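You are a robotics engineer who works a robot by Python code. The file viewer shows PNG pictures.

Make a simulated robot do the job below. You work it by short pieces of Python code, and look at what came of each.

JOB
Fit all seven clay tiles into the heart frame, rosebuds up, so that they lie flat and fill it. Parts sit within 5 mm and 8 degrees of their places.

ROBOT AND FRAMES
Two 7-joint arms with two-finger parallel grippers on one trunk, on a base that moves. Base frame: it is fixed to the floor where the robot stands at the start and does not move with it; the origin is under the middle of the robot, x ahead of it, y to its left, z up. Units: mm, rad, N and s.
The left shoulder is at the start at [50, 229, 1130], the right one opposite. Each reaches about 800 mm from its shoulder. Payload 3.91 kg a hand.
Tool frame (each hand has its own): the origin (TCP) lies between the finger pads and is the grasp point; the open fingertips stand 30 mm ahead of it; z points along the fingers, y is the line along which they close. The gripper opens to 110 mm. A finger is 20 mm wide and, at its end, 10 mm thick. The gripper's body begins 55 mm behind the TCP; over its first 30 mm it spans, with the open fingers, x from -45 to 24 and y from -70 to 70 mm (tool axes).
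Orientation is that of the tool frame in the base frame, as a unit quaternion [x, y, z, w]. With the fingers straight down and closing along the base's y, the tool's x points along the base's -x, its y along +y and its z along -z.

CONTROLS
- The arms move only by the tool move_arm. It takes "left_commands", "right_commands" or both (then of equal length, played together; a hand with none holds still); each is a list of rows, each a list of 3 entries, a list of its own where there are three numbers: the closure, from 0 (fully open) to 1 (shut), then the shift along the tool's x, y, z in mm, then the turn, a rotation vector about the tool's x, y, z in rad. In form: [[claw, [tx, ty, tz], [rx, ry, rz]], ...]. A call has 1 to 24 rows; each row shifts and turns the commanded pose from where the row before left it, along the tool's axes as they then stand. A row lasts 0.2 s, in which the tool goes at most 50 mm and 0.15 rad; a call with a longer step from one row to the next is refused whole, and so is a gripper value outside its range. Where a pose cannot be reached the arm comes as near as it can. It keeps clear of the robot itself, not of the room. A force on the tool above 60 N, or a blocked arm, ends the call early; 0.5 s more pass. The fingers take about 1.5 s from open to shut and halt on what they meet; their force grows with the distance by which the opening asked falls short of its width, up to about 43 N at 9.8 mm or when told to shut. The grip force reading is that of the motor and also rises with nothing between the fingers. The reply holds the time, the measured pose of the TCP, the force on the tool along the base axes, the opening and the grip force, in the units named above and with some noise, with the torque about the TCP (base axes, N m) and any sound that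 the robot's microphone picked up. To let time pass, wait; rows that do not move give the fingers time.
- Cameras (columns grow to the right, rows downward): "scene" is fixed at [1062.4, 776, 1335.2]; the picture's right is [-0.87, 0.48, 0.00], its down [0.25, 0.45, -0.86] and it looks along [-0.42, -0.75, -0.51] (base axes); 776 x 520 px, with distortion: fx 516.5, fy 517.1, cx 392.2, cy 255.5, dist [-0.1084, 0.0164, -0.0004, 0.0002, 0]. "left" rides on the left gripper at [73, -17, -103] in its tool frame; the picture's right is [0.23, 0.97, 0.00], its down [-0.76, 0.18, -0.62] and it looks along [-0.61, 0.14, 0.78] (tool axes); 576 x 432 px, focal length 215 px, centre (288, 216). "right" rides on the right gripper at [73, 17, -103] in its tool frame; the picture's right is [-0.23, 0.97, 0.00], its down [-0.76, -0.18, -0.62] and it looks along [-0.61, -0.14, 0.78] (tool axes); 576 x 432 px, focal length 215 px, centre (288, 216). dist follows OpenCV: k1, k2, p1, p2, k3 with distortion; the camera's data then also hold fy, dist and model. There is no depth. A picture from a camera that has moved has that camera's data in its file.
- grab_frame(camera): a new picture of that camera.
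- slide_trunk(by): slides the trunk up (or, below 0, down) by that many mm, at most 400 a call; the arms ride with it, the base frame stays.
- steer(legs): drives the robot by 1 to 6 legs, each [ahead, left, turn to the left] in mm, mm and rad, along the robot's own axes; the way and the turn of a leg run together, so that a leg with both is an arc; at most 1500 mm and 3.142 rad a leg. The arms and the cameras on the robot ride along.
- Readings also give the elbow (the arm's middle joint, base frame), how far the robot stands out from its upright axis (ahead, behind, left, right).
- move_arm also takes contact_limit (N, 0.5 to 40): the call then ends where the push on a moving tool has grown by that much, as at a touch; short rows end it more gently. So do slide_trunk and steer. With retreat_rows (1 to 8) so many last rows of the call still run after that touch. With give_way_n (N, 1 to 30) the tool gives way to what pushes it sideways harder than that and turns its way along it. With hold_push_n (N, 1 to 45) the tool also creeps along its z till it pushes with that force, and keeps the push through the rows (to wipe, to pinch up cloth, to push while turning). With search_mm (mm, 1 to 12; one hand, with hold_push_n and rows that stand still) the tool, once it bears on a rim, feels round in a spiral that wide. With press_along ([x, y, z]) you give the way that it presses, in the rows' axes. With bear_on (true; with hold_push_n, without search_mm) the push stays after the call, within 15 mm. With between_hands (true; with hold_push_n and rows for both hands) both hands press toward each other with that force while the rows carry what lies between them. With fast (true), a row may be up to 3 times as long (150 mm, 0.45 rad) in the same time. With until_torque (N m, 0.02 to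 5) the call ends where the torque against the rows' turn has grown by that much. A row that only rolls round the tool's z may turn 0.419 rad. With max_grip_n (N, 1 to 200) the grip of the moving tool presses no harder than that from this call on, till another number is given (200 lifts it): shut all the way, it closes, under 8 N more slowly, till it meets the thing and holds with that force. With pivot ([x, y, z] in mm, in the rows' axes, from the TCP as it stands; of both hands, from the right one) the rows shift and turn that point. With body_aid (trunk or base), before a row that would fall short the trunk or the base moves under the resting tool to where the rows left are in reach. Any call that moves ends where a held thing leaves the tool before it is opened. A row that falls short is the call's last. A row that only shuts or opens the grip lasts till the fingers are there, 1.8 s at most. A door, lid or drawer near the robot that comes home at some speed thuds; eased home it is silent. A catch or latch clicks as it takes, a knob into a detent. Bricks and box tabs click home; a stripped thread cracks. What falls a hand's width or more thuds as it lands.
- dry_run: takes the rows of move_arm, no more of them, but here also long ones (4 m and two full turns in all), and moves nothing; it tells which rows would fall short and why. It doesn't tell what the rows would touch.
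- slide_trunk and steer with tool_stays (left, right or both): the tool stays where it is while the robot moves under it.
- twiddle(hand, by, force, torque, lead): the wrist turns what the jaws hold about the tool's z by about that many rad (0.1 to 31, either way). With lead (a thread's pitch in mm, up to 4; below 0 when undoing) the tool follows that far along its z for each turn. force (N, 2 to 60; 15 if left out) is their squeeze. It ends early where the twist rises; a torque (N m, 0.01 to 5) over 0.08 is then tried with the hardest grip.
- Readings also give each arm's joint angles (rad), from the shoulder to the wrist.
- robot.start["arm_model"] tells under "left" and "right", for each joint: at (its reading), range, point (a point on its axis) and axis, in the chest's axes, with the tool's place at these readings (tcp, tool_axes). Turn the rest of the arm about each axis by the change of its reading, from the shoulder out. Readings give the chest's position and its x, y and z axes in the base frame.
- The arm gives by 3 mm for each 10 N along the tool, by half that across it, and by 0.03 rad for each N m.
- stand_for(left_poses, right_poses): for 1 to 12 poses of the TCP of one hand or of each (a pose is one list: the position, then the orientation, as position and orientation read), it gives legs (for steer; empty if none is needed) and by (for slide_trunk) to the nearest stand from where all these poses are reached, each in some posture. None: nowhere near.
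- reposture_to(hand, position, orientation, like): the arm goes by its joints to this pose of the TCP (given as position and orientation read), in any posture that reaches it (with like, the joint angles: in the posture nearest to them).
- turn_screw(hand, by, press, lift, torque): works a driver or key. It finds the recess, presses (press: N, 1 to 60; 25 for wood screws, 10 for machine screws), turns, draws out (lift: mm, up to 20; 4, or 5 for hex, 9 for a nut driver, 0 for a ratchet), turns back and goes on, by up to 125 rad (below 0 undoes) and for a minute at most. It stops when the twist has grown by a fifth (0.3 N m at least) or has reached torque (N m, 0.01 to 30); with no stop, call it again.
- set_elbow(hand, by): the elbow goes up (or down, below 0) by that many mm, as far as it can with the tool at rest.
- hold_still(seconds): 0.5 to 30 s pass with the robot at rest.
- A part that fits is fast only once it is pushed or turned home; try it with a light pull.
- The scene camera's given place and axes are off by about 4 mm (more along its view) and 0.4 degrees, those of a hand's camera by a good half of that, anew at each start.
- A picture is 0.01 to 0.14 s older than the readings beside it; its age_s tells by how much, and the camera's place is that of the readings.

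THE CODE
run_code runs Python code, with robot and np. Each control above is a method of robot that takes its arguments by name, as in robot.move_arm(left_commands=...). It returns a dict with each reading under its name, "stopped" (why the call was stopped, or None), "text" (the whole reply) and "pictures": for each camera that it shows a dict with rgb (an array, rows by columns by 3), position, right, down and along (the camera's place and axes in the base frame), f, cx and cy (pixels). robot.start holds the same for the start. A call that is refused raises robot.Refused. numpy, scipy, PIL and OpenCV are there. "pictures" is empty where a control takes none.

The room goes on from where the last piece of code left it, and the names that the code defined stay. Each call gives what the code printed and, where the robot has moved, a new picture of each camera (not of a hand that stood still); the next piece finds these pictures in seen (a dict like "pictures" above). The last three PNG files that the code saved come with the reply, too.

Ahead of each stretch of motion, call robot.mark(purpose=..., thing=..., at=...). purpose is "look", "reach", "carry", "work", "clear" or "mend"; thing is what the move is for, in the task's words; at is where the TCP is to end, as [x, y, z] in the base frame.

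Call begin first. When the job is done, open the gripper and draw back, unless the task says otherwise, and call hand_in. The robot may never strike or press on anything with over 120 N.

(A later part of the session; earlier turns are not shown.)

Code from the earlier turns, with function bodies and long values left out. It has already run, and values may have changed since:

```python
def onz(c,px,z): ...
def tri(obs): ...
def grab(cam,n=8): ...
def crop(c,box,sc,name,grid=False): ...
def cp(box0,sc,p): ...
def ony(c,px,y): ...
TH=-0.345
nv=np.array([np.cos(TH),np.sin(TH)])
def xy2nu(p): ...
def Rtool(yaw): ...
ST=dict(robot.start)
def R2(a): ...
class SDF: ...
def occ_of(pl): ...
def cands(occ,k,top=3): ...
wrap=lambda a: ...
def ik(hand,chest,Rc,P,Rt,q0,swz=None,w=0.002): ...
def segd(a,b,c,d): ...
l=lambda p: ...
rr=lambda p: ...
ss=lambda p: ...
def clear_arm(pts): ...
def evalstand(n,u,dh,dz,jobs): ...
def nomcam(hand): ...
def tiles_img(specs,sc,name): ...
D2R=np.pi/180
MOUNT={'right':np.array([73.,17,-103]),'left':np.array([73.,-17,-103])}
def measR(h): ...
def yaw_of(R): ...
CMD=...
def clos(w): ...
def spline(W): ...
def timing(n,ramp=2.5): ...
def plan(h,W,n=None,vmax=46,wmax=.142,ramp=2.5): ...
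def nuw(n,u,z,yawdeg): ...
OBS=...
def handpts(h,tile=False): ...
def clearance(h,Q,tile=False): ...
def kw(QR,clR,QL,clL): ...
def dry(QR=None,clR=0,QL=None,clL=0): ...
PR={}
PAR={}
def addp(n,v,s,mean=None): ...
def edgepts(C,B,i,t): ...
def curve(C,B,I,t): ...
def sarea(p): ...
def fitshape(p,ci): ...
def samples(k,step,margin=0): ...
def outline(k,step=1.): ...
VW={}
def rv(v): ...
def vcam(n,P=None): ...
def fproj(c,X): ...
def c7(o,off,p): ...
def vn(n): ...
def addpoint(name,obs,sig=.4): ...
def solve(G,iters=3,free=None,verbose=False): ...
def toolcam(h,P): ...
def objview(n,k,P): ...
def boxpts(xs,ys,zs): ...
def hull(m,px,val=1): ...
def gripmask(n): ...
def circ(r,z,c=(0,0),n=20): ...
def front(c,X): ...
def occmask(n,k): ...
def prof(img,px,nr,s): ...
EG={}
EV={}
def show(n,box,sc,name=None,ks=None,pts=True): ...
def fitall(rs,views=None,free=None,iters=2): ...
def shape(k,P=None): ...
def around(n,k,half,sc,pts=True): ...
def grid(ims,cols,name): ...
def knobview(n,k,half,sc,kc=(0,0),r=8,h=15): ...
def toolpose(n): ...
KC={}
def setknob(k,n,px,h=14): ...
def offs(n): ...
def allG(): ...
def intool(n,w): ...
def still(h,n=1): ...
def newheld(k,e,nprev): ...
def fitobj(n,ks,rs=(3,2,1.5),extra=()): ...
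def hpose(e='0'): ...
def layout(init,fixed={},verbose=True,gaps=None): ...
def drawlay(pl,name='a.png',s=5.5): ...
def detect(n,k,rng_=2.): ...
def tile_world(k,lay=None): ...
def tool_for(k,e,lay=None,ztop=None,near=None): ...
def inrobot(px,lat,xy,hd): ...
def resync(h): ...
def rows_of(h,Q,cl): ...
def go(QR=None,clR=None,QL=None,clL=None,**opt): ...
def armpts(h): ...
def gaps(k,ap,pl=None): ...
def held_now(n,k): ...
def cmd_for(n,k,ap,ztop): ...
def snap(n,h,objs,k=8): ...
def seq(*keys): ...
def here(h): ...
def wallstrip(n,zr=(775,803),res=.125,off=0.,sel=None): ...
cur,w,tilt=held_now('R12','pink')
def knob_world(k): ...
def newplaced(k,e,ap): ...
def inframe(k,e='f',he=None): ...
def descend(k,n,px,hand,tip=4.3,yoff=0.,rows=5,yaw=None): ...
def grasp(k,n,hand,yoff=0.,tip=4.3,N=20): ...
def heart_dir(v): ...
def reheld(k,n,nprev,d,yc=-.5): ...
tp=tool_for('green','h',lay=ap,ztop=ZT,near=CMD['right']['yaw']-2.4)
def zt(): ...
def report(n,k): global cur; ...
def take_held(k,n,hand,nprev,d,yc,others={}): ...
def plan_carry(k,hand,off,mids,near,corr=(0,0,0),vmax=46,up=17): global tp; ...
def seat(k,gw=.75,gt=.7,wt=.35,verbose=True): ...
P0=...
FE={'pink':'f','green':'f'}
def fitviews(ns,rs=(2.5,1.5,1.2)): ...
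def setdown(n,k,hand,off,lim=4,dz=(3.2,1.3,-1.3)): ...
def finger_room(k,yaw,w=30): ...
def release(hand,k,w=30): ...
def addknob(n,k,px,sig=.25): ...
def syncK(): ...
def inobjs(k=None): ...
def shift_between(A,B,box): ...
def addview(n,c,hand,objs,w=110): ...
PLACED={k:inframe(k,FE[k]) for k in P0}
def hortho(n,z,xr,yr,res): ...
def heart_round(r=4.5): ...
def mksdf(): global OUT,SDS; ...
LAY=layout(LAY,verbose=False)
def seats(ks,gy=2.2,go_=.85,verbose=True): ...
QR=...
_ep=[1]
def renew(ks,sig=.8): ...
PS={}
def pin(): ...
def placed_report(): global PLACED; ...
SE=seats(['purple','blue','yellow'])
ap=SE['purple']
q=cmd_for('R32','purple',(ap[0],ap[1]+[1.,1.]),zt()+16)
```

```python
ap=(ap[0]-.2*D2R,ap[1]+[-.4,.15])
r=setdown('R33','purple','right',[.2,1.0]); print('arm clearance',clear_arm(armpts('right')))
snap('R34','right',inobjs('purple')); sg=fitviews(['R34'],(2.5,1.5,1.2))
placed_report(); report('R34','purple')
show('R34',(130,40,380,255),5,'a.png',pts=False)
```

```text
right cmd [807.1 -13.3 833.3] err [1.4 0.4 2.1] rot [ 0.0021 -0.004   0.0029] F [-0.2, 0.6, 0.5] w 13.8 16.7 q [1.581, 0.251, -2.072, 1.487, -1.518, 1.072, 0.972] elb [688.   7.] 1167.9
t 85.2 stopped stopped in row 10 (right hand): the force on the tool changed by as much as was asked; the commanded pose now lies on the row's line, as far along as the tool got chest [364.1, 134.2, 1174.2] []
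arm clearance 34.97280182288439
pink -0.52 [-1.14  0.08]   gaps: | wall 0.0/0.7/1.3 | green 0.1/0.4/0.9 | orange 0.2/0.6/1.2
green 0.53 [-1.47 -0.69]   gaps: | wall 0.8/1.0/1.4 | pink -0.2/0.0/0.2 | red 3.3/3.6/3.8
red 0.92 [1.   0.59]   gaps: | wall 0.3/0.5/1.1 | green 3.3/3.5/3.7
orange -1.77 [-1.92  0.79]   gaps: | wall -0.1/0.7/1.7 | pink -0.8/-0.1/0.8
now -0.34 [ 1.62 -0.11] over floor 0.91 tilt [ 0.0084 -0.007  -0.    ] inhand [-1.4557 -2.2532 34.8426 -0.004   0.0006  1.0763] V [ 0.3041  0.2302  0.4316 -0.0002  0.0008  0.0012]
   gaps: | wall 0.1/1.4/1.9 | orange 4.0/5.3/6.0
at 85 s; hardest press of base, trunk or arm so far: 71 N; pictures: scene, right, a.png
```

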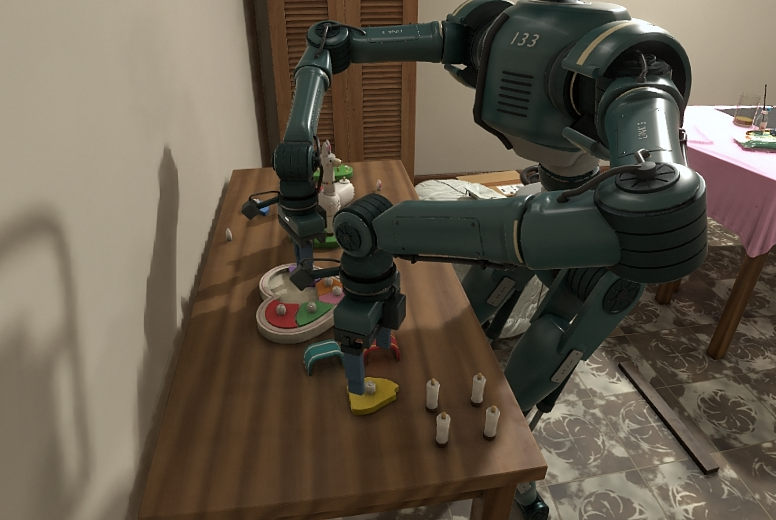

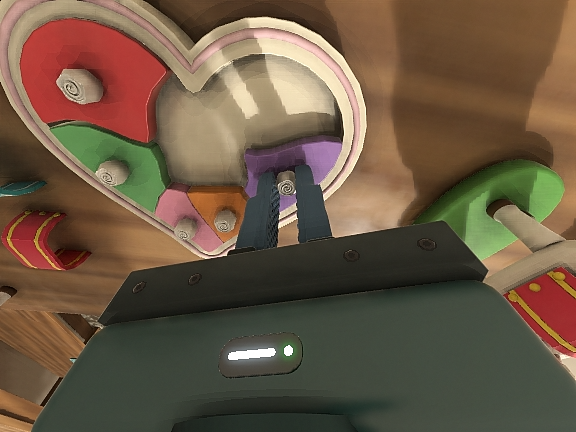

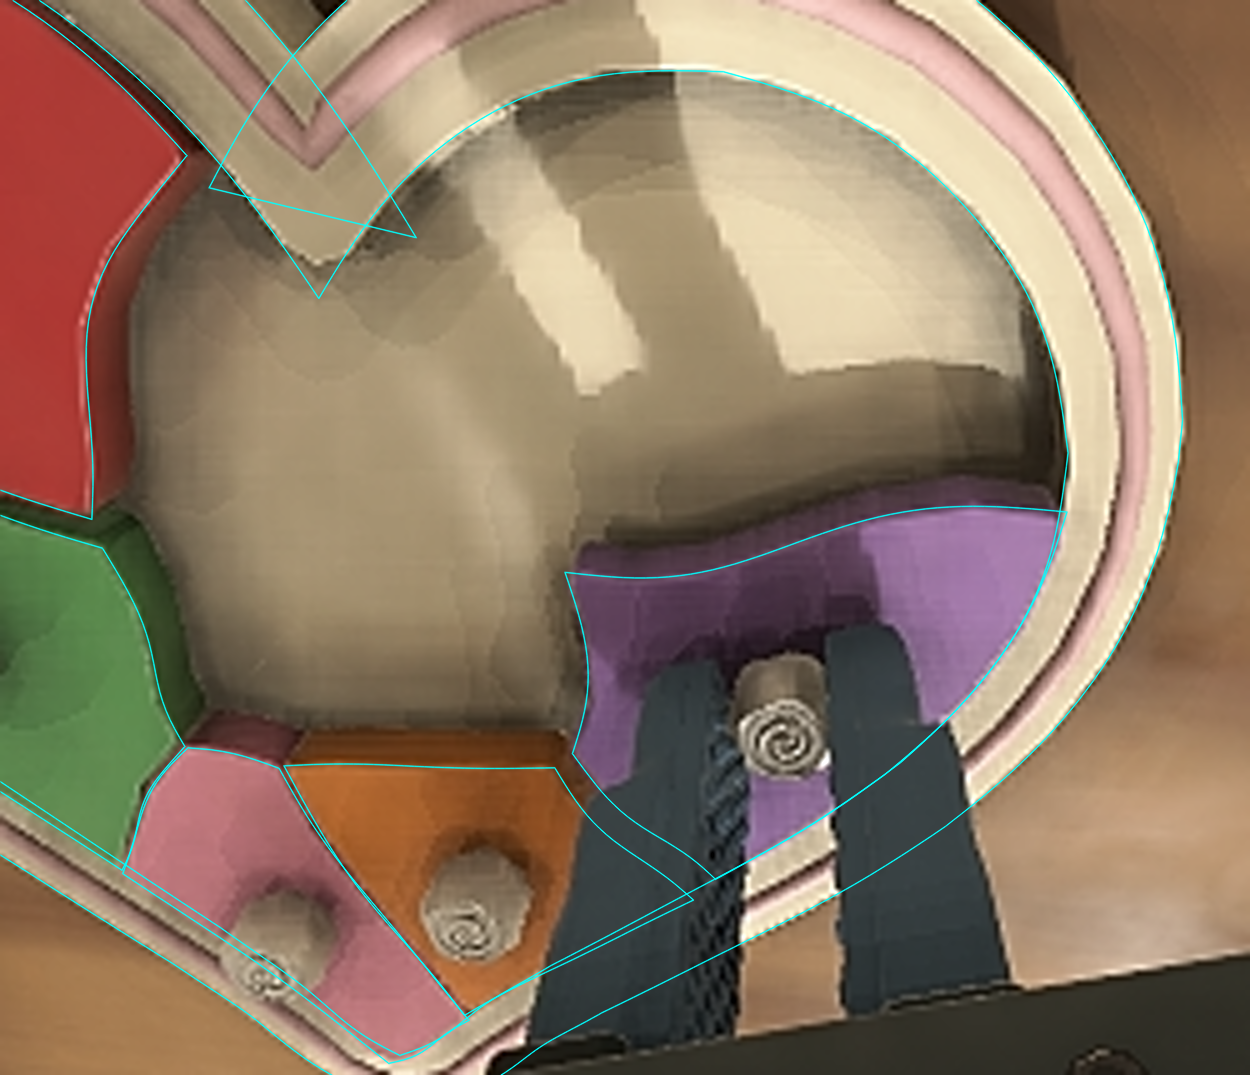

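```python
q=cmd_for('R34','purple',(ap[0],ap[1]+[-.2,.1]),zt()+.9); print(here('right'),q)
r=go(seq(here('right'),(q,2)),1.,contact_limit=6); CMD['right']['tilt']=np.zeros(3)
snap('R35','right',inobjs('purple')); sg=fitviews(['R35'],(2.5,1.5,1.2))
placed_report(); report('R35','purple')
show('R35',(130,40,380,255),5,'a.png',pts=False)
```

```text
[808.5    -12.9    835.4     -3.1096] [806.8722 -12.0728 835.388   -3.1037]
right cmd [806.9 -12.1 835.4] err [0.6 0.3 1.2] rot [ 0.0042 -0.0079  0.0041] F [2.2, 1.5, 0.1] w 13.8 16.3 q [1.581, 0.255, -2.072, 1.496, -1.524, 1.066, 0.972] elb [688.   7.] 1167.7
t 85.9 stopped None chest [364.3, 134.3, 1174.2] []
pink -0.47 [-1.11  0.08]   gaps: | wall 0.0/0.8/1.3 | green 0.2/0.4/0.9 | orange 0.2/0.6/1.2
green 0.52 [-1.44 -0.7 ]   gaps: | wall 0.8/1.0/1.4 | pink -0.2/-0.0/0.2 | red 3.3/3.6/3.8
red 0.9 [1.01 0.6 ]   gaps: | wall 0.3/0.6/1.1 | green 3.3/3.4/3.6
orange -1.79 [-1.89  0.8 ]   gaps: | wall -0.0/0.8/1.8 | pink -0.8/-0.1/0.8
now 0.02 [ 0.57 -0.02] over floor 0.97 tilt [ 0.0099 -0.011  -0.    ] inhand [-1.4568 -2.2583 34.8781 -0.0038  0.001   1.0752] V [ 0.4326 -0.5939 -0.2489  0.0005  0.0005 -0.0002]
   gaps: | wall 0.4/1.0/1.2 | orange 3.4/4.6/5.3
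at 86 s; hardest press of base, trunk or arm so far: 71 N; pictures: scene, a.png
```

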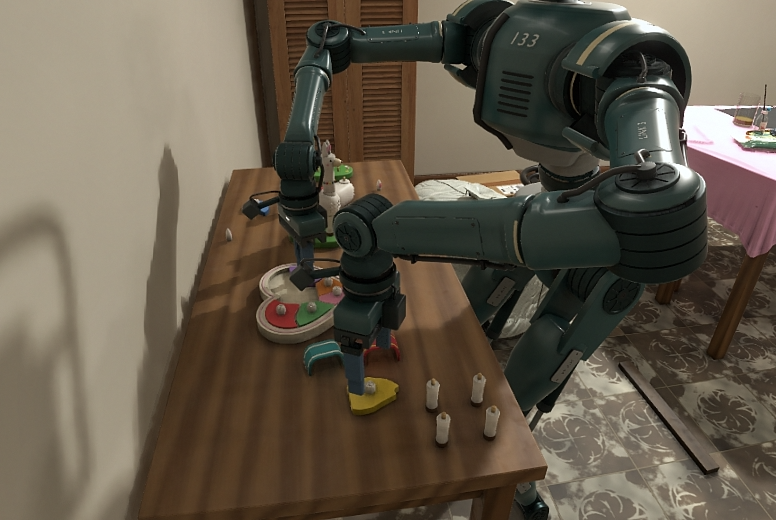

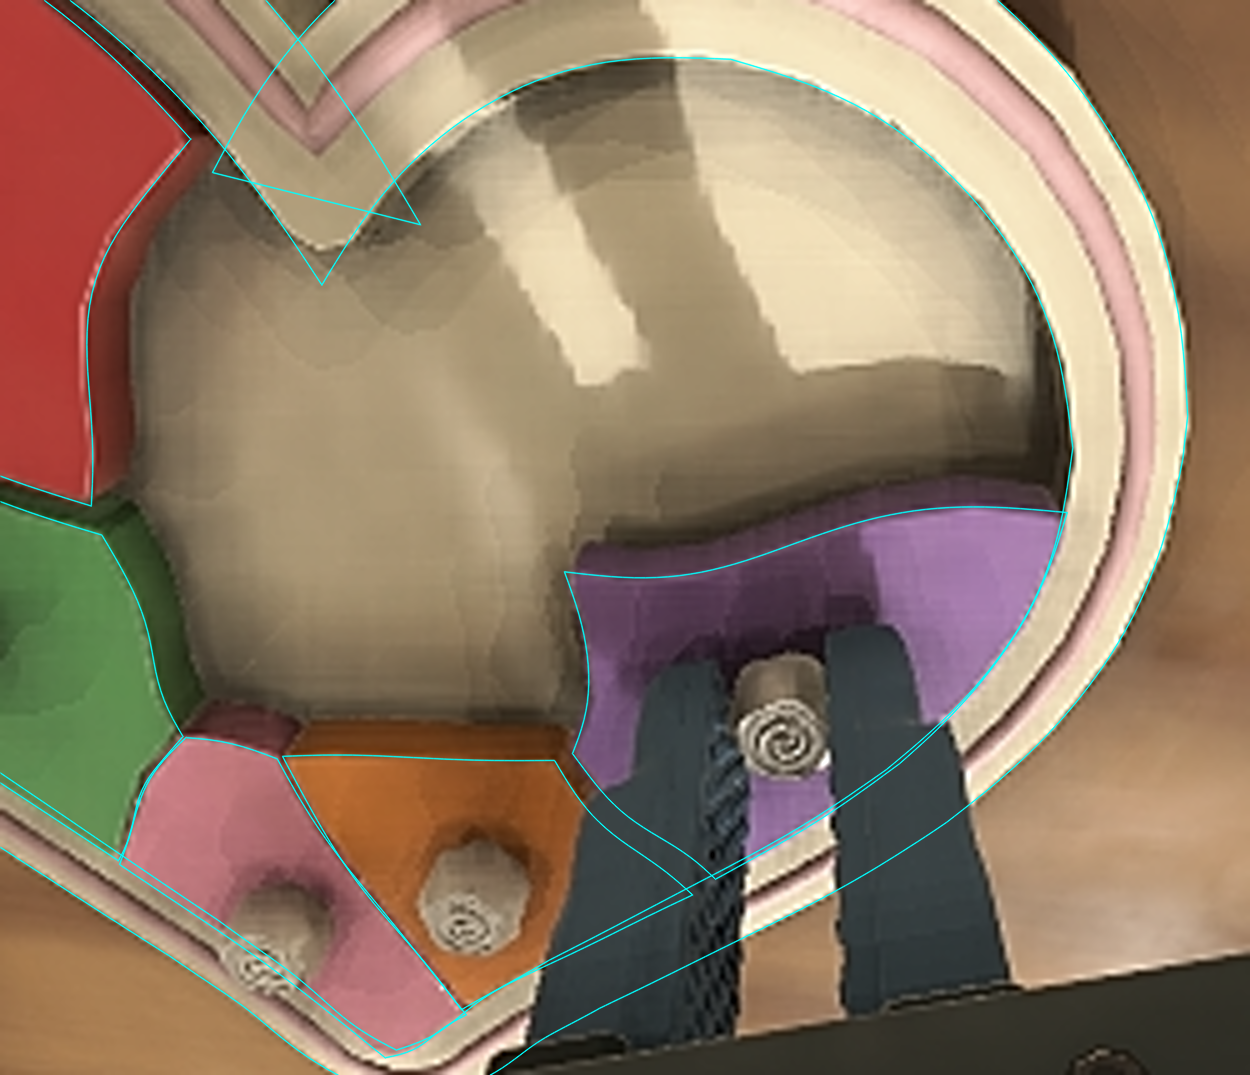

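```python
P0['purple']=cur; FE['purple']='f'; newplaced('purple','f',cur); PLACED['purple']=cur
bk=knob_world('blue'); print(xy2nu(bk))
for yd in (-80,-90,-100,-110,-125,-140,0): print(yd,clearance('right',[[*bk[:2],823,TH+yd*D2R],[*bk[:2],865,TH+yd*D2R]]),finger_room('blue',TH+yd*D2R+wrap(tile_world('blue')[0])))
# wall: where the table's far edge lies
c=vcam('R20'); print([xy2nu(p).round() for p in onz(c,[(576,12),(470,115),(330,228)],779)])
```

```text
[881.8291 -87.7763]
-80 {'neck': 147, 'nose': 160, 'body': 80, 'head2': 10, 'body2': 83, 'wall': 15} {'red': 73, 'green': 79, 'pink': 80, 'purple': 15, 'orange': 50}
-90 {'neck': 142, 'nose': 156, 'body': 81, 'head2': 6, 'body2': 82, 'wall': 23} {'red': 69, 'green': 78, 'pink': 78, 'purple': 20, 'orange': 50}
-100 {'neck': 141, 'nose': 155, 'body': 77, 'head2': 7, 'body2': 83, 'wall': 15} {'red': 67, 'green': 79, 'pink': 78, 'purple': 23, 'orange': 51}
-110 {'neck': 144, 'nose': 158, 'body': 77, 'head2': 6, 'body2': 82, 'wall': 9} {'red': 66, 'green': 80, 'pink': 78, 'purple': 25, 'orange': 52}
-125 {'neck': 156, 'nose': 171, 'body': 86, 'head2': 9, 'body2': 86, 'wall': 1} {'red': 66, 'green': 79, 'pink': 80, 'purple': 26, 'orange': 57}
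-140 {'neck': 159, 'nose': 173, 'body': 90, 'head2': 9, 'body2': 90, 'wall': -10} {'red': 68, 'green': 79, 'pink': 85, 'purple': 23, 'orange': 63}
0 {'neck': 136, 'nose': 148, 'body': 76, 'head2': 33, 'body2': 93, 'wall': 38} {'red': 68, 'green': 89, 'pink': 94, 'purple': 9, 'orange': 61}
[array([968., -73.]), array([ 974., -145.]), array([ 963., -306.])]
at 86 s; hardest press of base, trunk or arm so far: 71 N; pictures: none, as the robot has not moved
```

```python
cL,cR,cS=vcam('L1'),vcam('R1'),vcam('S0')
for nm,a,b,c_ in (('peg1',(495,447),(410,633),(186,440)),('peg2',(428,437),(365,640),(186,412))):
    P,e=tri([(cL,cp((0,80),6,a)),(cR,cp((240,100),6,b)),(cS,cp((270,130),9,c_))]); print(nm,P.round(),xy2nu(P).round(),e)
print('head back',xy2nu(onz(cR,[cp((240,100),6,(385,657))],850)[0]).round(), 'top',ony(cS,[cp((270,130),9,(200,432))],-337).round())
tc=toolcam('right',PAR); print('rail corners',onz(tc,[(126,280),(100,321),(448,221),(487,270)],-55).round())
Sx=grab('scene',6); crop(Sx,(225,110,345,280),7,'a.png'); crop(Sx,(280,200,430,410),5,'b.png')
```

```text
peg1 [ 722. -327.  862.] [790. -64.] [array([-0.2,  0.4]), array([-0. , -0.4]), array([0., 0.])]
peg2 [ 716. -342.  863.] [790. -80.] [array([0.1, 0.2]), array([-0.1,  0.1]), array([0.2, 0.1])]
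head back [808. -75.] top [[ 715. -337.  859.]]
rail corners [[ 19. -59. -55.]
 [ -7. -94. -55.]
 [ 23.  56. -55.]
 [ -6.  75. -55.]]
at 86 s; hardest press of base, trunk or arm so far: 71 N; pictures: a.png, b.png
```

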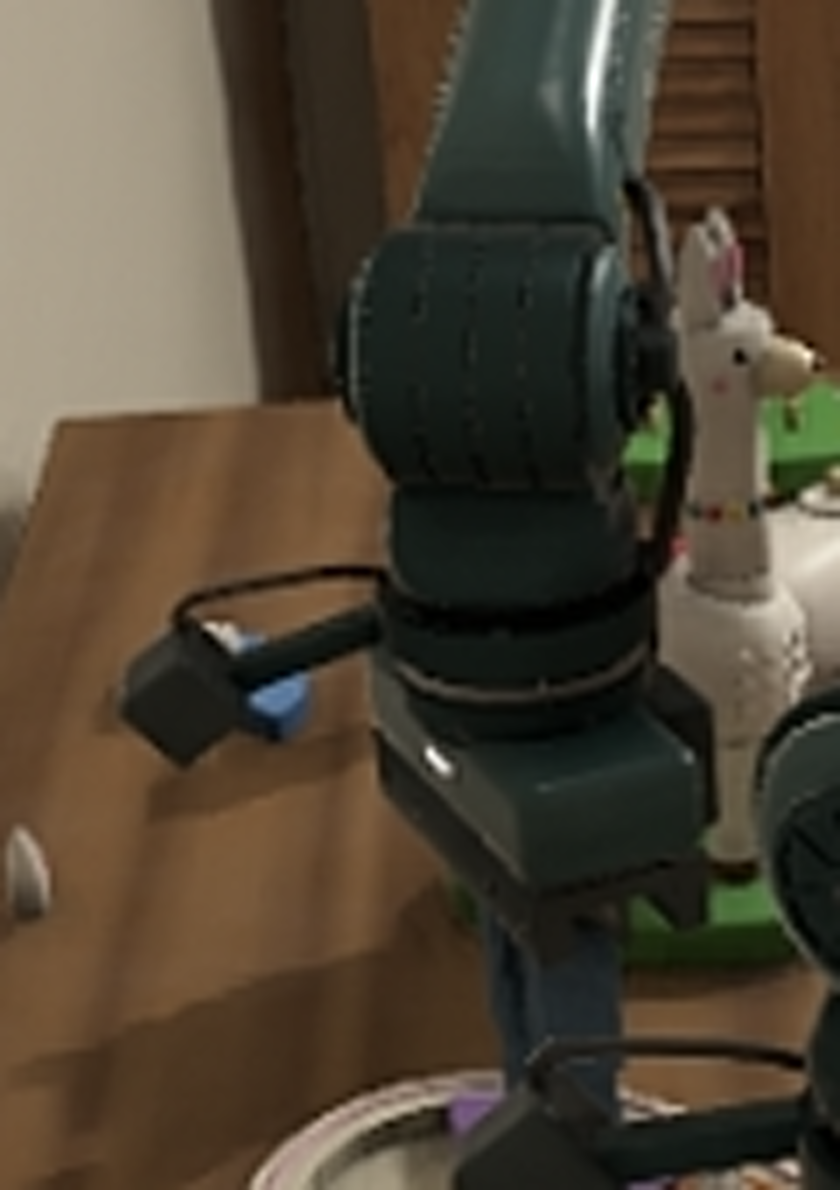

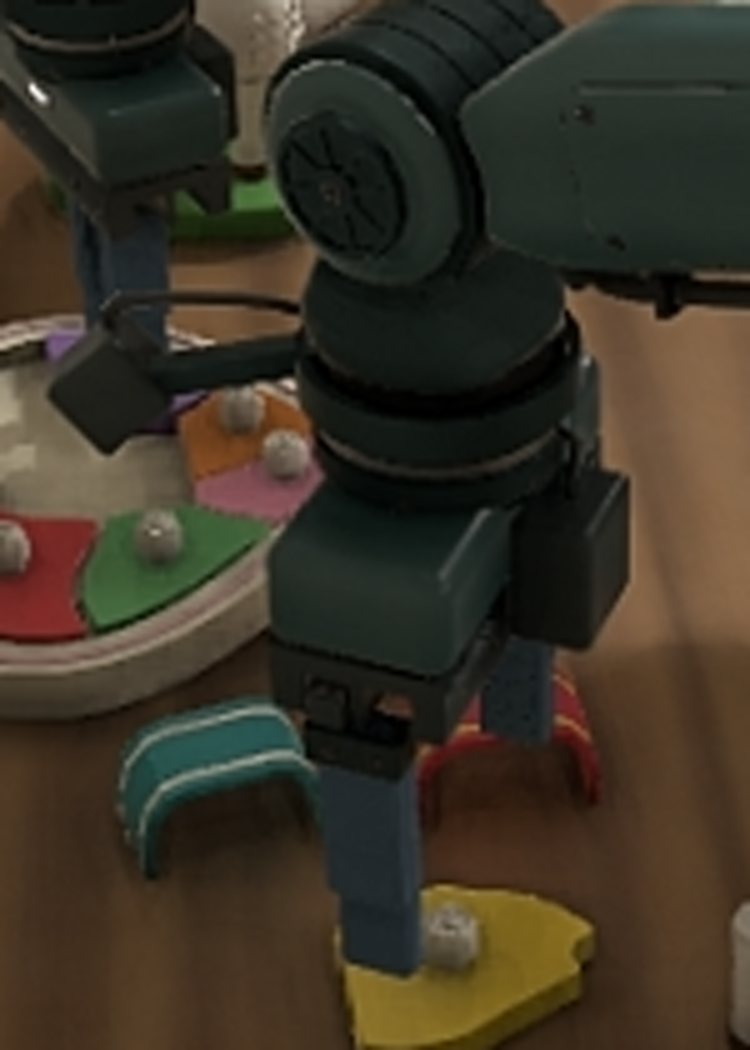

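```python
OBS['head2']=(np.array([718,-334,780.]),np.array([718,-334,846.]),19)
def handpts(h,tile=False,w=None):
    w=(110*(1-CMD[h]['cl']) if w is None else w); w=max(w,30); pts=[]
    for xs,ys,zs in (((-11,11),(-w/2-11,w/2+11),(0,30)),((-13,13),(-w/2-21,w/2+21),(-55,0)),((-25,25),(-62,62),(-100,-55)),((-46,-24),(-22,22),(-105,-55)),((-40,40),(-40,40),(-230,-100)),((55,98),(MOUNT[h][1]-18,MOUNT[h][1]+18),(-135,-88)))+((((-42,42),(-42,42),(33,47)),) if tile else ()):
        pts+=[(x,y,z) for x in np.linspace(*xs,5) for y in np.linspace(*ys,7) for z in np.linspace(*zs,6)]
    return np.array(pts)
def clearance(h,Q,tile=False,w=None):
    H=handpts(h,tile,w); out={k:1e9 for k in OBS}; out['wall']=1e9
    for q in Q:
        X=H@Rtool(q[3]).T+q[:3]
        for k,(a,b,r) in OBS.items():
            t=np.clip((X-a)@(b-a)/((b-a)@(b-a)),0,1); out[k]=min(out[k],np.linalg.norm(X-a-t[:,None]*(b-a),axis=1).min()-r)
        out['wall']=min(out['wall'],972-(X[:,:2]@nv).max())
    return {k:round(v) for k,v in out.items()}
n0,u0=xy2nu(CMD['right']['p']); y0=np.degrees(CMD['right']['yaw']-TH); n1,u1=xy2nu(bk); y1=-102
QR=plan('right',[nuw(n0,u0,905,y0),nuw(800,240,1010,y0+12),nuw(835,90,1050,y0+35),nuw(868,-60,1010,y1-3),nuw(n1-3,u1,950,y1),nuw(n1-3,u1,895,y1)])
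cle=clearance('right',QR,w=85); print(len(QR),cle,clearance('right',[[*bk[:2],823,QR[-1,3]]],w=35))
clR=np.r_[[clos(30)]*7,[clos(85)]*(len(QR)-7)]
rr_=dry(QR,clR); assert 'every row' in rr_['text'] and min(cle.values())>20
a_,p_=tile_world('blue'); yb=QR[-1,3]+wrap(a_)
dry(np.array([QR[-1],[*bk[:2],823,QR[-1,3]],[*bk[:2],1040,QR[-1,3]],[*p_,1040,yb],[*p_,834,yb]]),0.)
release('right','purple')
robot.mark(purpose='reach',thing='blue clay tile',at=[float(bk[0]),float(bk[1]),823.])
r=go(QR,clR,max_grip_n=200)
snap('R36','right',{'blue':'0'}); sg=fitviews(['R36'],(3.5,2.5,2,1.5,1.2))
print(PAR['VR36'],offs('R36'))
show('R36',(215,60,365,210),7,'a.png')
```

```text
15 {'neck': 60, 'nose': 84, 'body': 87, 'head2': 24, 'body2': 106, 'wall': 27} {'neck': 165, 'nose': 183, 'body': 99, 'head2': 27, 'body2': 106, 'wall': 24}
every row is in reach
every row is in reach
right cmd [806.9 -12.1 835.4] err [0.7 0.9 2.2] rot [ 0.0061 -0.0079  0.0001] F [-0.1, -0.3, 0.1] w 30.1 0.0 q [1.581, 0.255, -2.073, 1.499, -1.525, 1.066, 0.976] elb [688.   7.] 1167.7
t 86.5 stopped None chest [364.1, 134.2, 1174.3] []
right cmd [ 797.4 -379.8  895. ] err [ 0.  -2.6  0.1] rot [ 0.0064 -0.0033 -0.0014] F [-0.1, 0.0, 0.2] w 85.4 0.1 q [1.623, 0.923, -1.974, 1.216, -1.403, 1.241, -0.974] elb [ 607. -183.] 1177.4
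t 89.9 stopped None chest [363.8, 134.7, 1174.6] []
[ 0.1251 -1.2376 -1.3282 -0.0008  0.     -0.0003] [ 0.709   0.4788 -0.5948]
at 90 s; hardest press of base, trunk or arm so far: 71 N; pictures: scene, right, a.png
```

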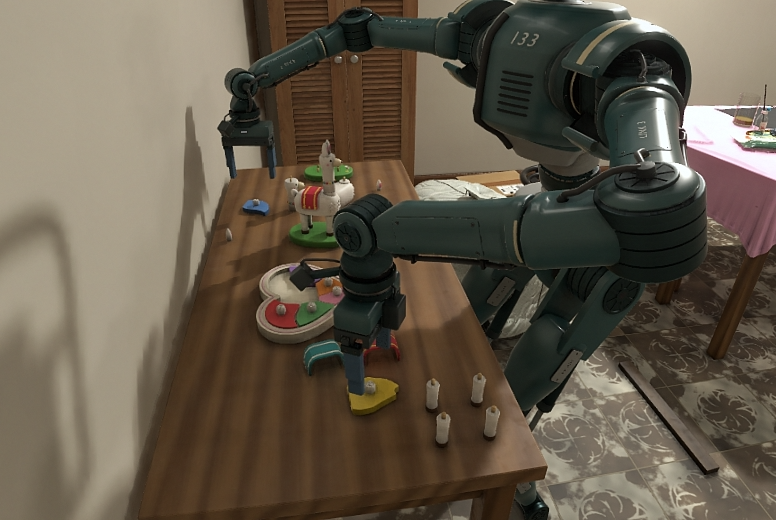

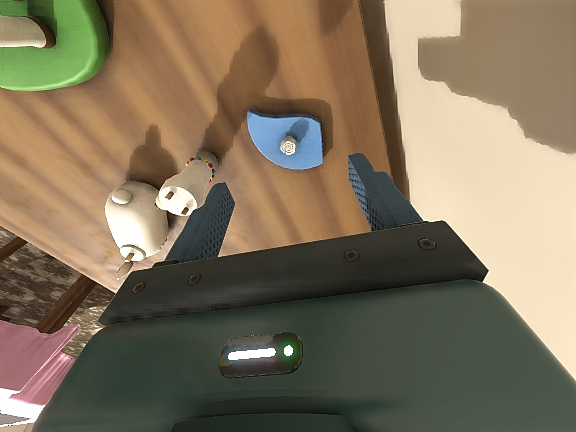

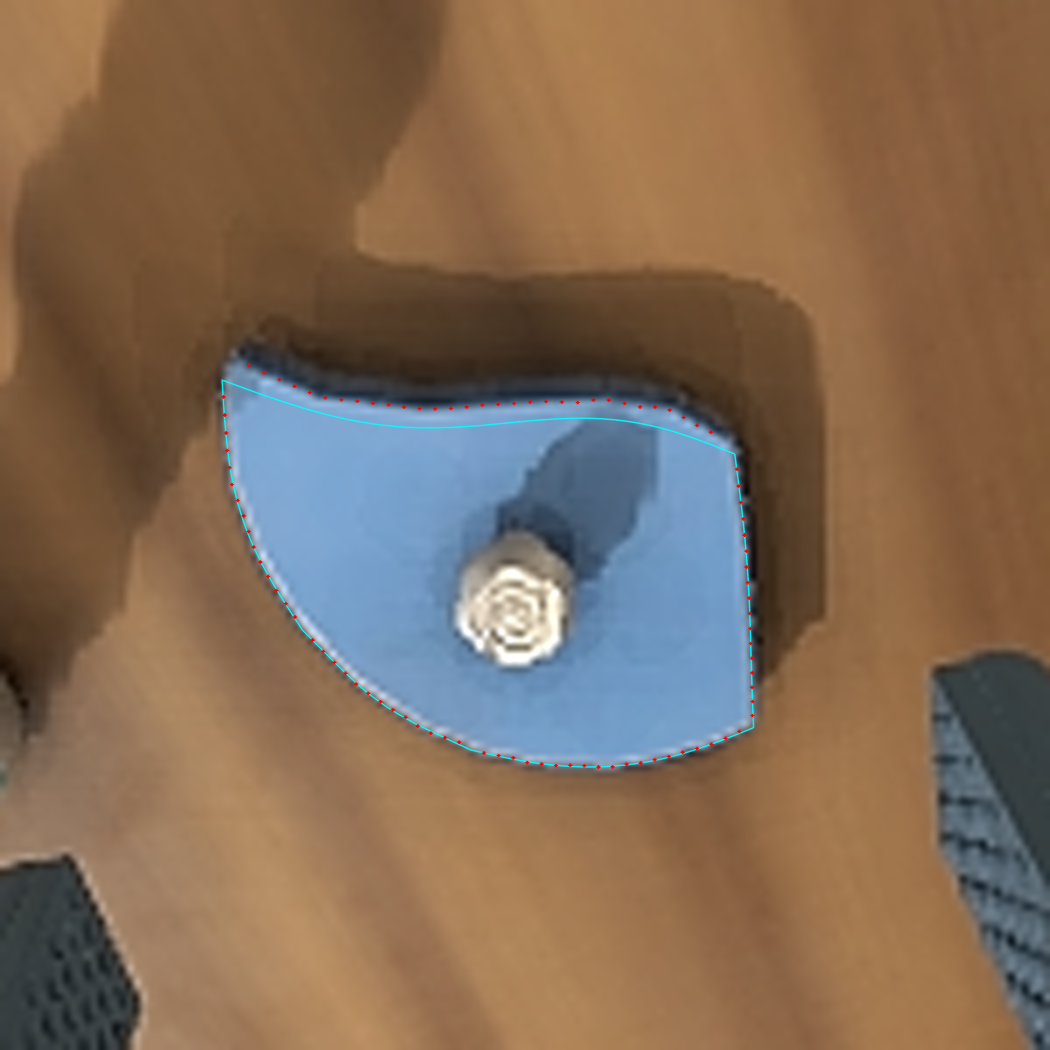

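```python
PAR['VR36'][:]=0
pts=[(735,445),(680,415),(620,402),(560,400),(480,405),(400,408),(320,398),(260,374),(224,356),(224,420),(234,490),(262,562),(305,630),(360,685),(420,727),(480,752),(540,765),(610,768),(690,754),(753,727),(750,620),(745,530)]
w_=onz(vcam('R36'),[cp((215,60),7,p) for p in pts+[(514,617)]],PAR['zs'][1])[:,:2]; kb=onz(vcam('R36'),[cp((215,60),7,(514,617))],PAR['zs'][1]+14)[0,:2]
old=PAR['Tblue0'].copy()
C,B=fitshape(w_[:-1]-kb,[0,4,8,12,15,19]); addp('Cblue',C,1.5); addp('Bblue',B,np.tile([2,.8,.3],len(C))); addp('Tblue0',[*kb,0],[10,10,.002]); KC['blue']=np.zeros(2)
LAY['blue']=(LAY['blue'][0],LAY['blue'][1]+R2(LAY['blue'][0])@(kb-old[:2])); print(kb-old[:2])
for key in [q for q in EG if q[1]=='blue']: del EG[key],EV[key]
addknob('R36','blue',cp((215,60),7,(514,617)),.3)
for r_ in (1.2,1.2,1.2):
    for n in VW:
        if 'blue' in VW[n]['objs']: detect(n,'blue',r_ if n=='R36' else 1.5)
    sg=solve(allG(),2)
syncK(); print(PAR['VR36'],PAR['Tblue0'],KC['blue'])
mksdf(); LAY=layout(LAY); PLACED={k:inframe(k,FE[k]) for k in P0}; SE=seats(['blue','yellow'])
grid([around('R36','blue',50,6),around('R1','blue',25,12),around('R3','blue',50,6),around('R7','blue',25,12)],2,'a.png'); drawlay({**PLACED,**SE},'b.png')
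```

```text
[-2.1117  0.708 ]
[ 0.3583  0.0195 -0.2651  0.     -0.0001 -0.0002] [ 798.5893 -380.7165   -0.    ] [-0.0458 -0.0458]
gaps wall,tile [1.5095 1.1792]
   ('red', 'wall') min 1.0 mean 1.4 max 1.7
   ('red', 'yellow') min 0.8 mean 1.1 max 1.2
   ('green', 'wall') min 1.3 mean 1.5 max 1.7
   ('green', 'red') min 1.1 mean 1.2 max 1.3
   ('green', 'yellow') min 0.8 mean 1.1 max 1.2
   ('green', np.str_('pink')) min 1.1 mean 1.2 max 1.4
   ('yellow', 'wall') min 0.9 mean 1.1 max 1.2
   (np.str_('pink'), 'wall') min 1.3 mean 1.7 max 2.2
   (np.str_('pink'), 'yellow') min 1.3 mean 1.3 max 1.4
   (np.str_('blue'), 'wall') min 1.1 mean 1.6 max 2.0
   (np.str_('blue'), 'yellow') min 1.0 mean 1.2 max 1.6
   (np.str_('blue'), np.str_('purple')) min 0.8 mean 1.2 max 1.7
   (np.str_('purple'), 'wall') min 1.1 mean 1.5 max 1.6
   (np.str_('purple'), 'yellow') min 0.7 mean 0.9 max 1.2
   (np.str_('orange'), 'wall') min 1.4 mean 1.5 max 1.6
   (np.str_('orange'), 'yellow') min 0.5 mean 1.0 max 1.3
   (np.str_('orange'), np.str_('pink')) min 0.7 mean 1.3 max 1.8
   (np.str_('orange'), np.str_('purple')) min 1.1 mean 1.4 max 1.5
blue 0.18 [ 0.76 -0.08]
   gaps: | wall 0.7/1.0/1.2 | purple 0.7/1.7/2.4 | yellow 1.3/1.6/2.3
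yellow 0.66 [-0.57 -0.52]
   gaps: | wall 1.5/1.6/1.8 | pink 1.6/1.8/2.1 | green 0.9/1.1/1.3 | red 2.1/2.6/3.4 | orange 1.5/2.0/2.3 | purple 1.0/1.3/1.6 | blue 1.3/1.6/2.2
at 90 s; hardest press of base, trunk or arm so far: 71 N; pictures: a.png, b.png
```

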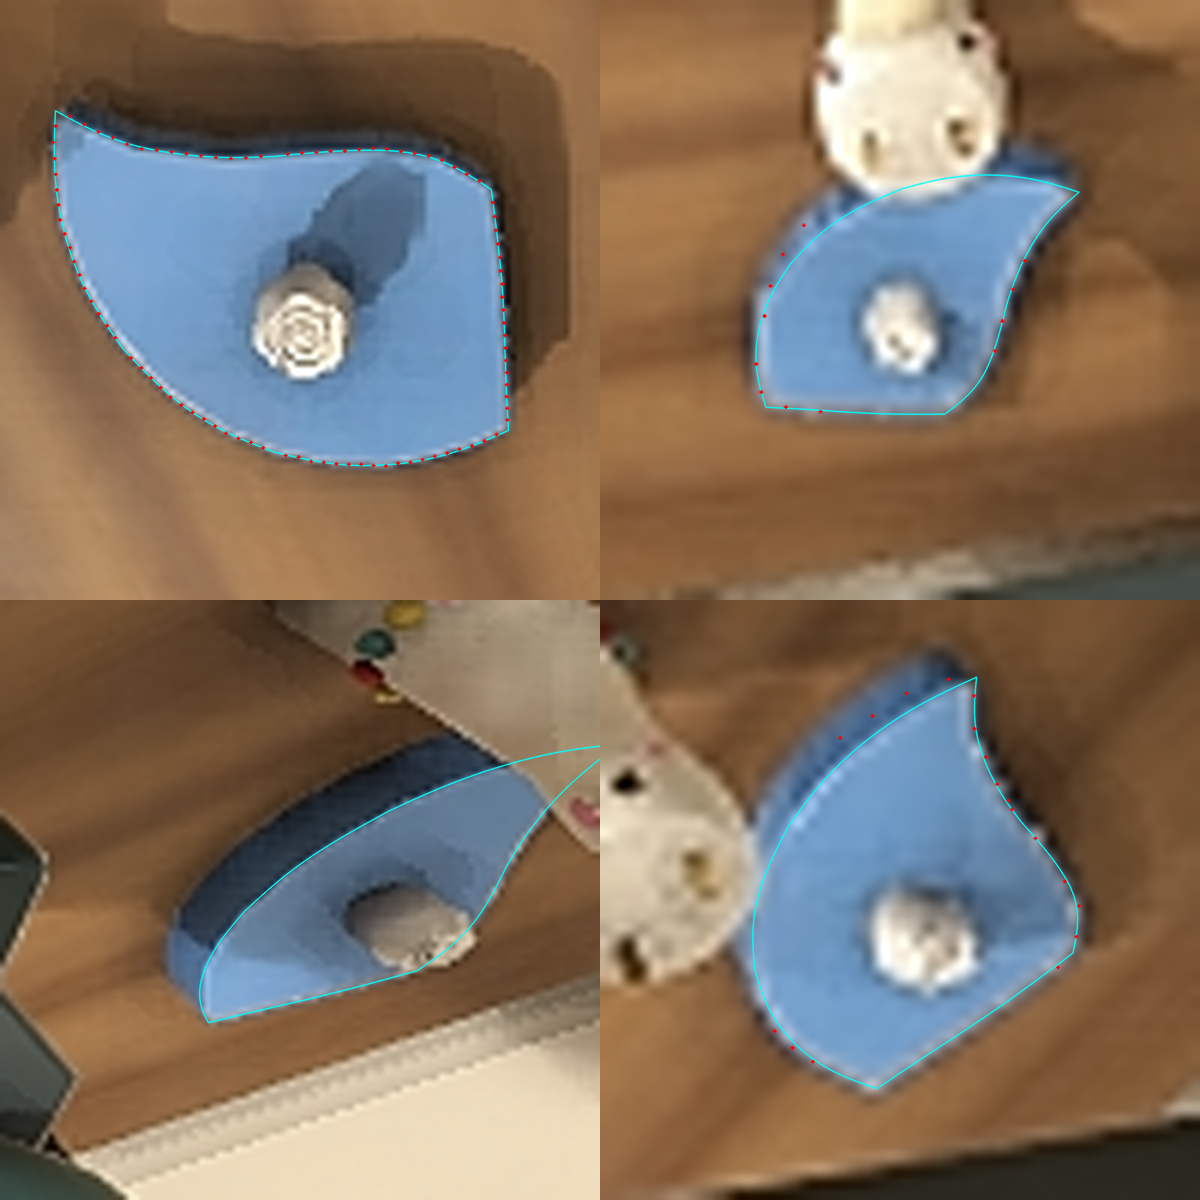

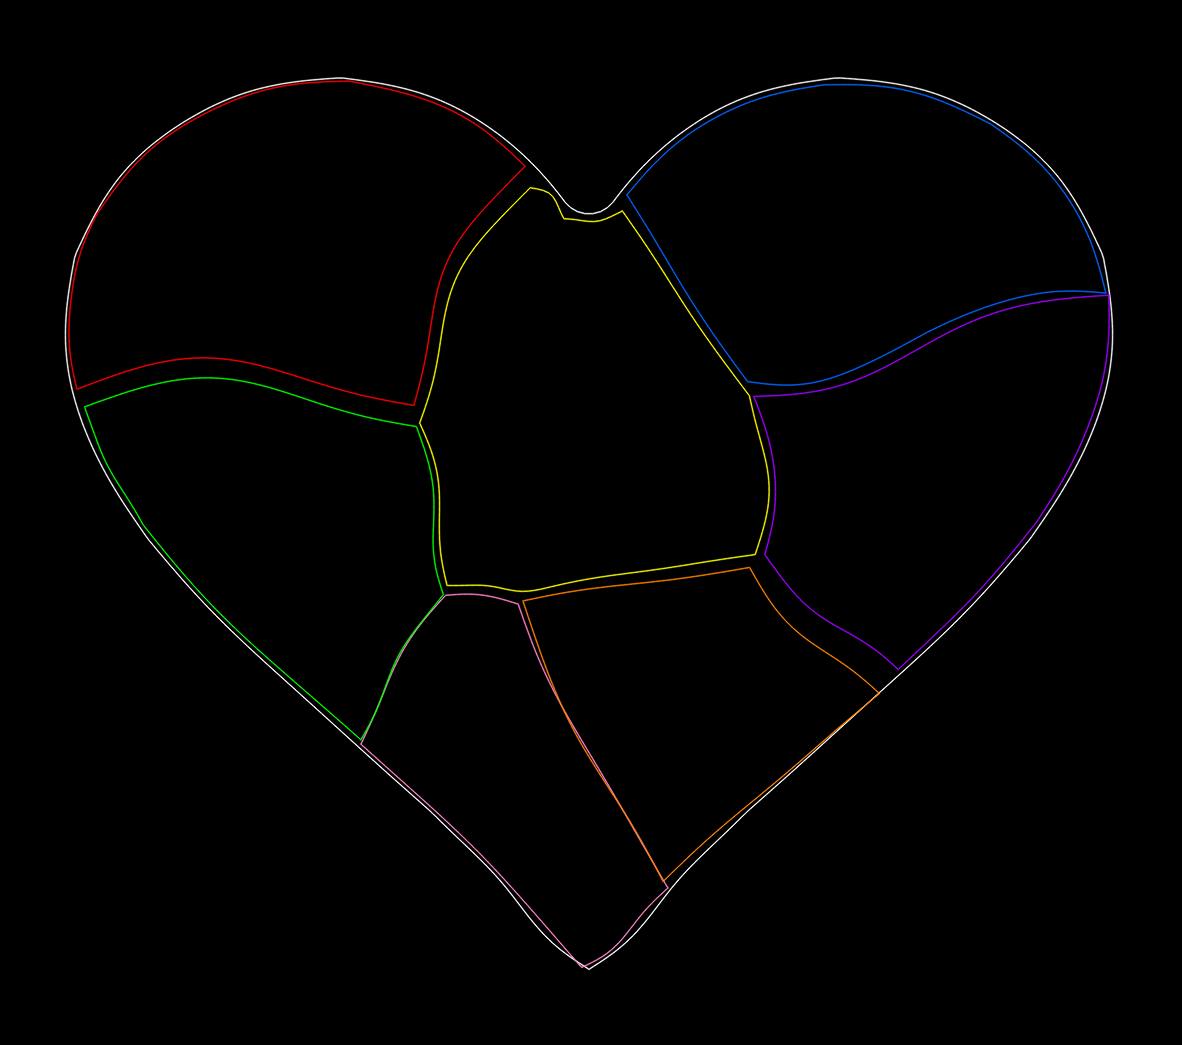

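```python
Q,cl=descend('blue','R36',cp((215,60),7,(514,617)),'right',yoff=-.1,rows=7)
cl=np.array([.45,.65,.7,.7,.7,.7,.7])
r=go(Q,cl,max_grip_n=200)
snap('R37','right',{'blue':'0'})
c=VW['R37']['c']; crop(c,(220,100,360,240),7,'b.png')
def autoknob(n,k,ref,refpx,half=6):
    # find the spiral by matching against a picture where it was clicked
    pass
sg=fitviews(['R37'],(2,1.5,1.2))
print('knob base in tool',intool('R37',knob_world('blue')),offs('R37'),PAR['VR37'])
show('R37',(220,100,360,240),7,'a.png')
```

```text
knob [ 798.5023 -380.803   803.135 ] offs [-0.3519 -0.9402 -0.59  ] {'neck': 163, 'nose': 177, 'body': 98, 'head2': 11, 'body2': 88, 'wall': 26}
right cmd [ 798.9 -379.9  824. ] err [ 0.1 -1.4 -0.5] rot [ 0.0054 -0.0015  0.0004] F [-0.1, 0.6, -0.6] w 32.8 0.0 q [1.457, 0.845, -1.967, 1.087, -1.398, 1.11, -1.016] elb [ 620. -158.] 1144.3
t 91.6 stopped None chest [363.8, 134.8, 1174.5] []
knob base in tool [-1.9403 -0.4673 33.2138] [ 1.0498  0.5152 -1.6528] [-0.4675 -0.1532  1.2628 -0.0001  0.0002 -0.0001]
at 92 s; hardest press of base, trunk or arm so far: 71 N; pictures: scene, right, b.png, a.png
```

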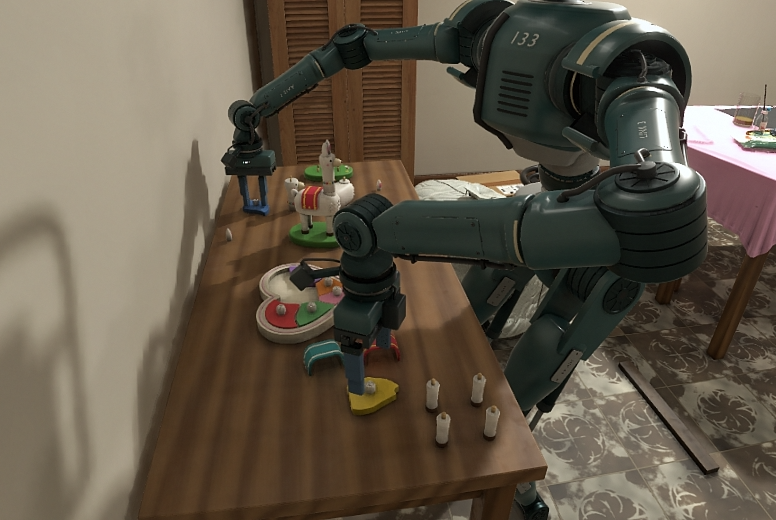

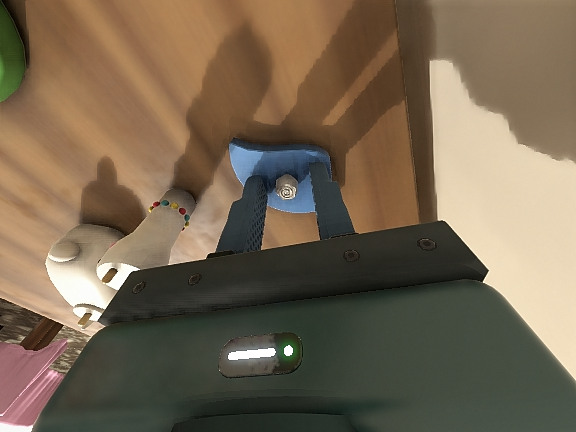

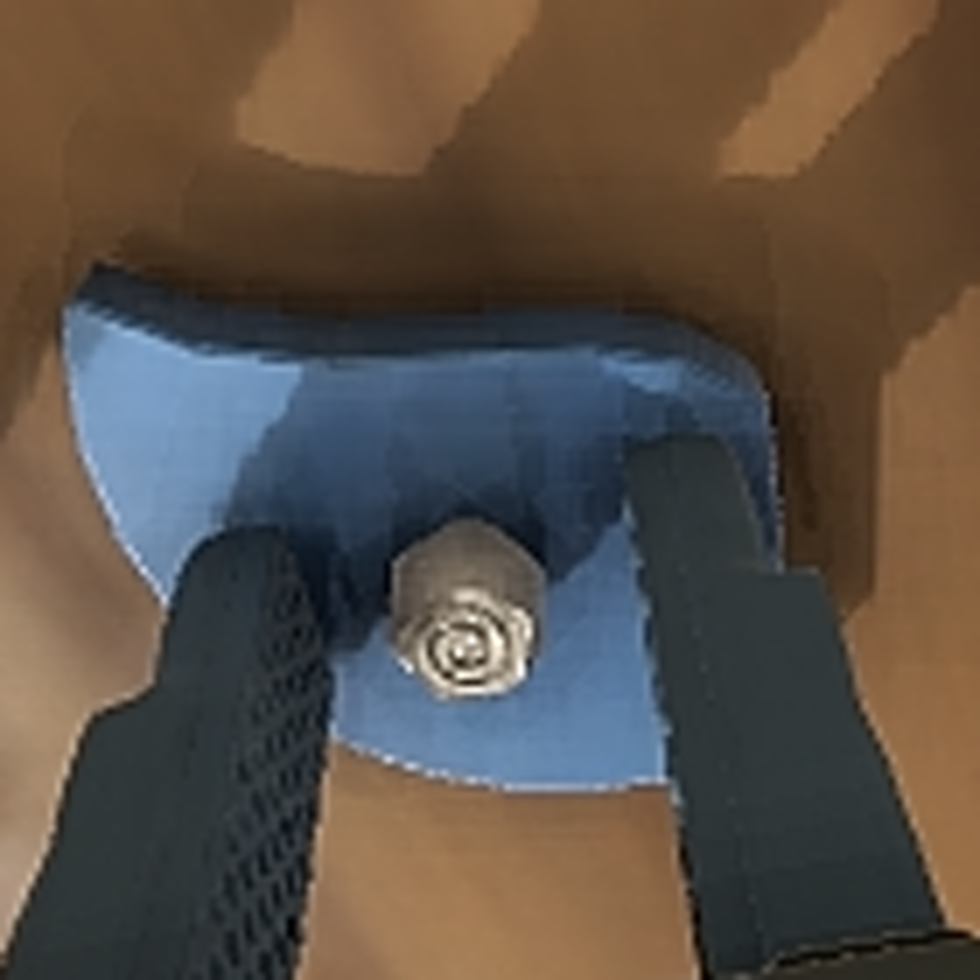

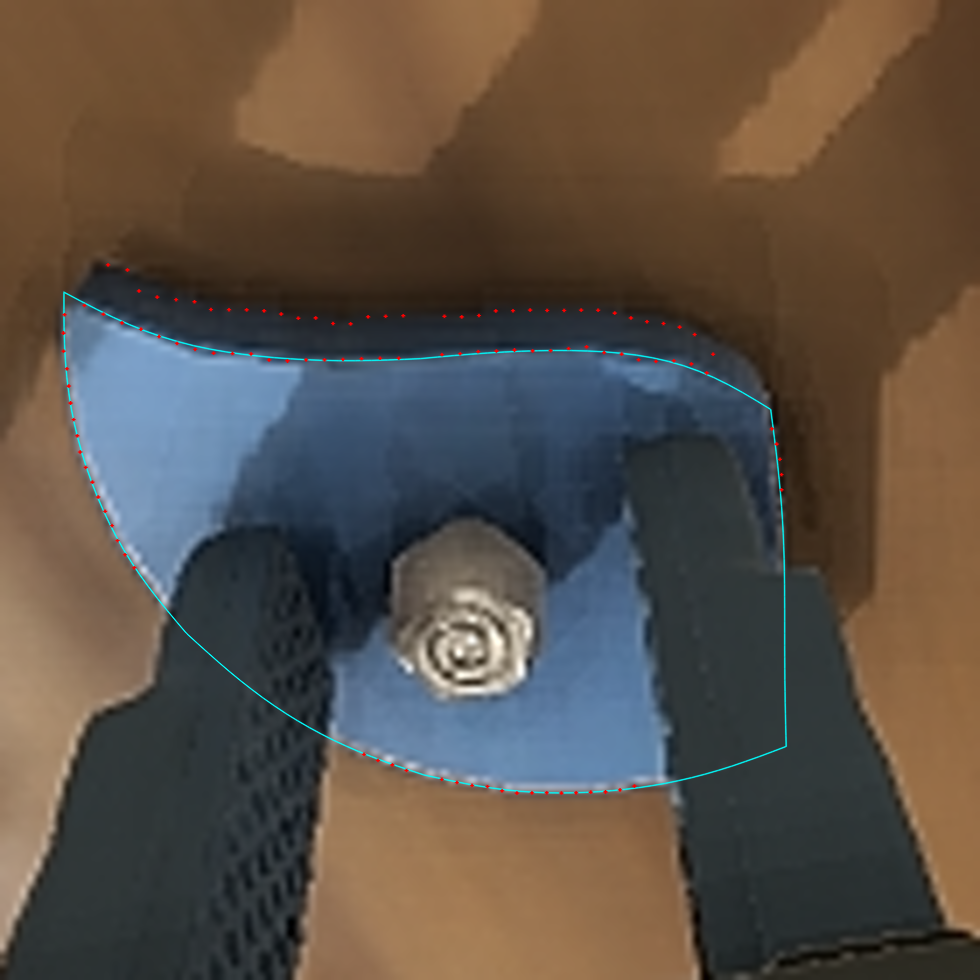

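```python
addknob('R37','blue',cp((220,100),7,(467,648)),.3); solve(allG(),2); syncK()
r=go(still('right'),1.,max_grip_n=20); d=np.zeros(3)
take_held('blue','R38','right','R37',d,-.1)
mksdf(); LAY=layout(LAY,verbose=False); PLACED={k:inframe(k,FE[k]) for k in P0}; SE=seats(['blue','yellow']); ap=SE['blue']
for off in ([-.3,1.],[0,1.5],[-.3,2.],[0,2.5]): gaps('blue',(ap[0],ap[1]+off))
QR=plan_carry('blue','right',[0,1.5],[110,(866,-30,1030,.15),(845,110,1060,.5),(822,250,1030,.9)],2.44,up=85,corr=(1,1,0))
dry(QR,1.); print(finger_room('blue',tp[3]))
show('R38',(220,100,360,240),7,'a.png')
```

```text
right cmd [ 798.9 -379.9  824. ] err [ 0.3 -1.3 -0.3] rot [ 0.0072 -0.0006 -0.0014] F [-0.1, -1.0, 1.0] w 14.1 16.7 q [1.457, 0.845, -1.965, 1.087, -1.398, 1.11, -1.016] elb [ 620. -158.] 1144.3
t 93.2 stopped None chest [363.8, 134.8, 1174.5] []
in hand prior [-1.8236 -0.1084 33.1884  0.0033 -0.0069  2.1278] 
        fit [-1.9395  0.0049 33.4294  0.0028 -0.0072  2.1273]
blue 0.39 [ 0.58 -0.15]
   gaps: | wall 0.7/1.0/1.4 | purple 0.7/1.5/2.3 | yellow 1.2/1.6/2.2
yellow 0.71 [-0.57 -0.51]
   gaps: | wall 1.5/1.6/1.8 | pink 1.6/1.8/2.1 | green 0.9/1.1/1.3 | red 2.1/2.7/3.4 | orange 1.5/2.0/2.3 | purple 1.0/1.3/1.6 | blue 1.2/1.6/2.1
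   gaps: | wall 0.8/1.4/2.3 | purple 0.5/1.5/2.0
   gaps: | wall 0.2/1.2/2.6 | purple 0.8/1.9/2.4
   gaps: | wall 0.0/1.5/3.2 | purple 0.6/1.8/2.3
   gaps: | wall -0.5/1.4/3.6 | purple 0.9/2.2/2.8
from 880.3483333722476 -87.33056777269654 -102.0 to 807.1663361511997 274.59899183902365 36.46073185475918
22 {'neck': 60, 'nose': 83, 'body': 82, 'head2': 31, 'body2': 109, 'wall': 26}
every row is in reach
{'red': 67, 'green': 81, 'pink': 79, 'purple': 24, 'orange': 52}
at 93 s; hardest press of base, trunk or arm so far: 71 N; pictures: scene, right, a.png
```

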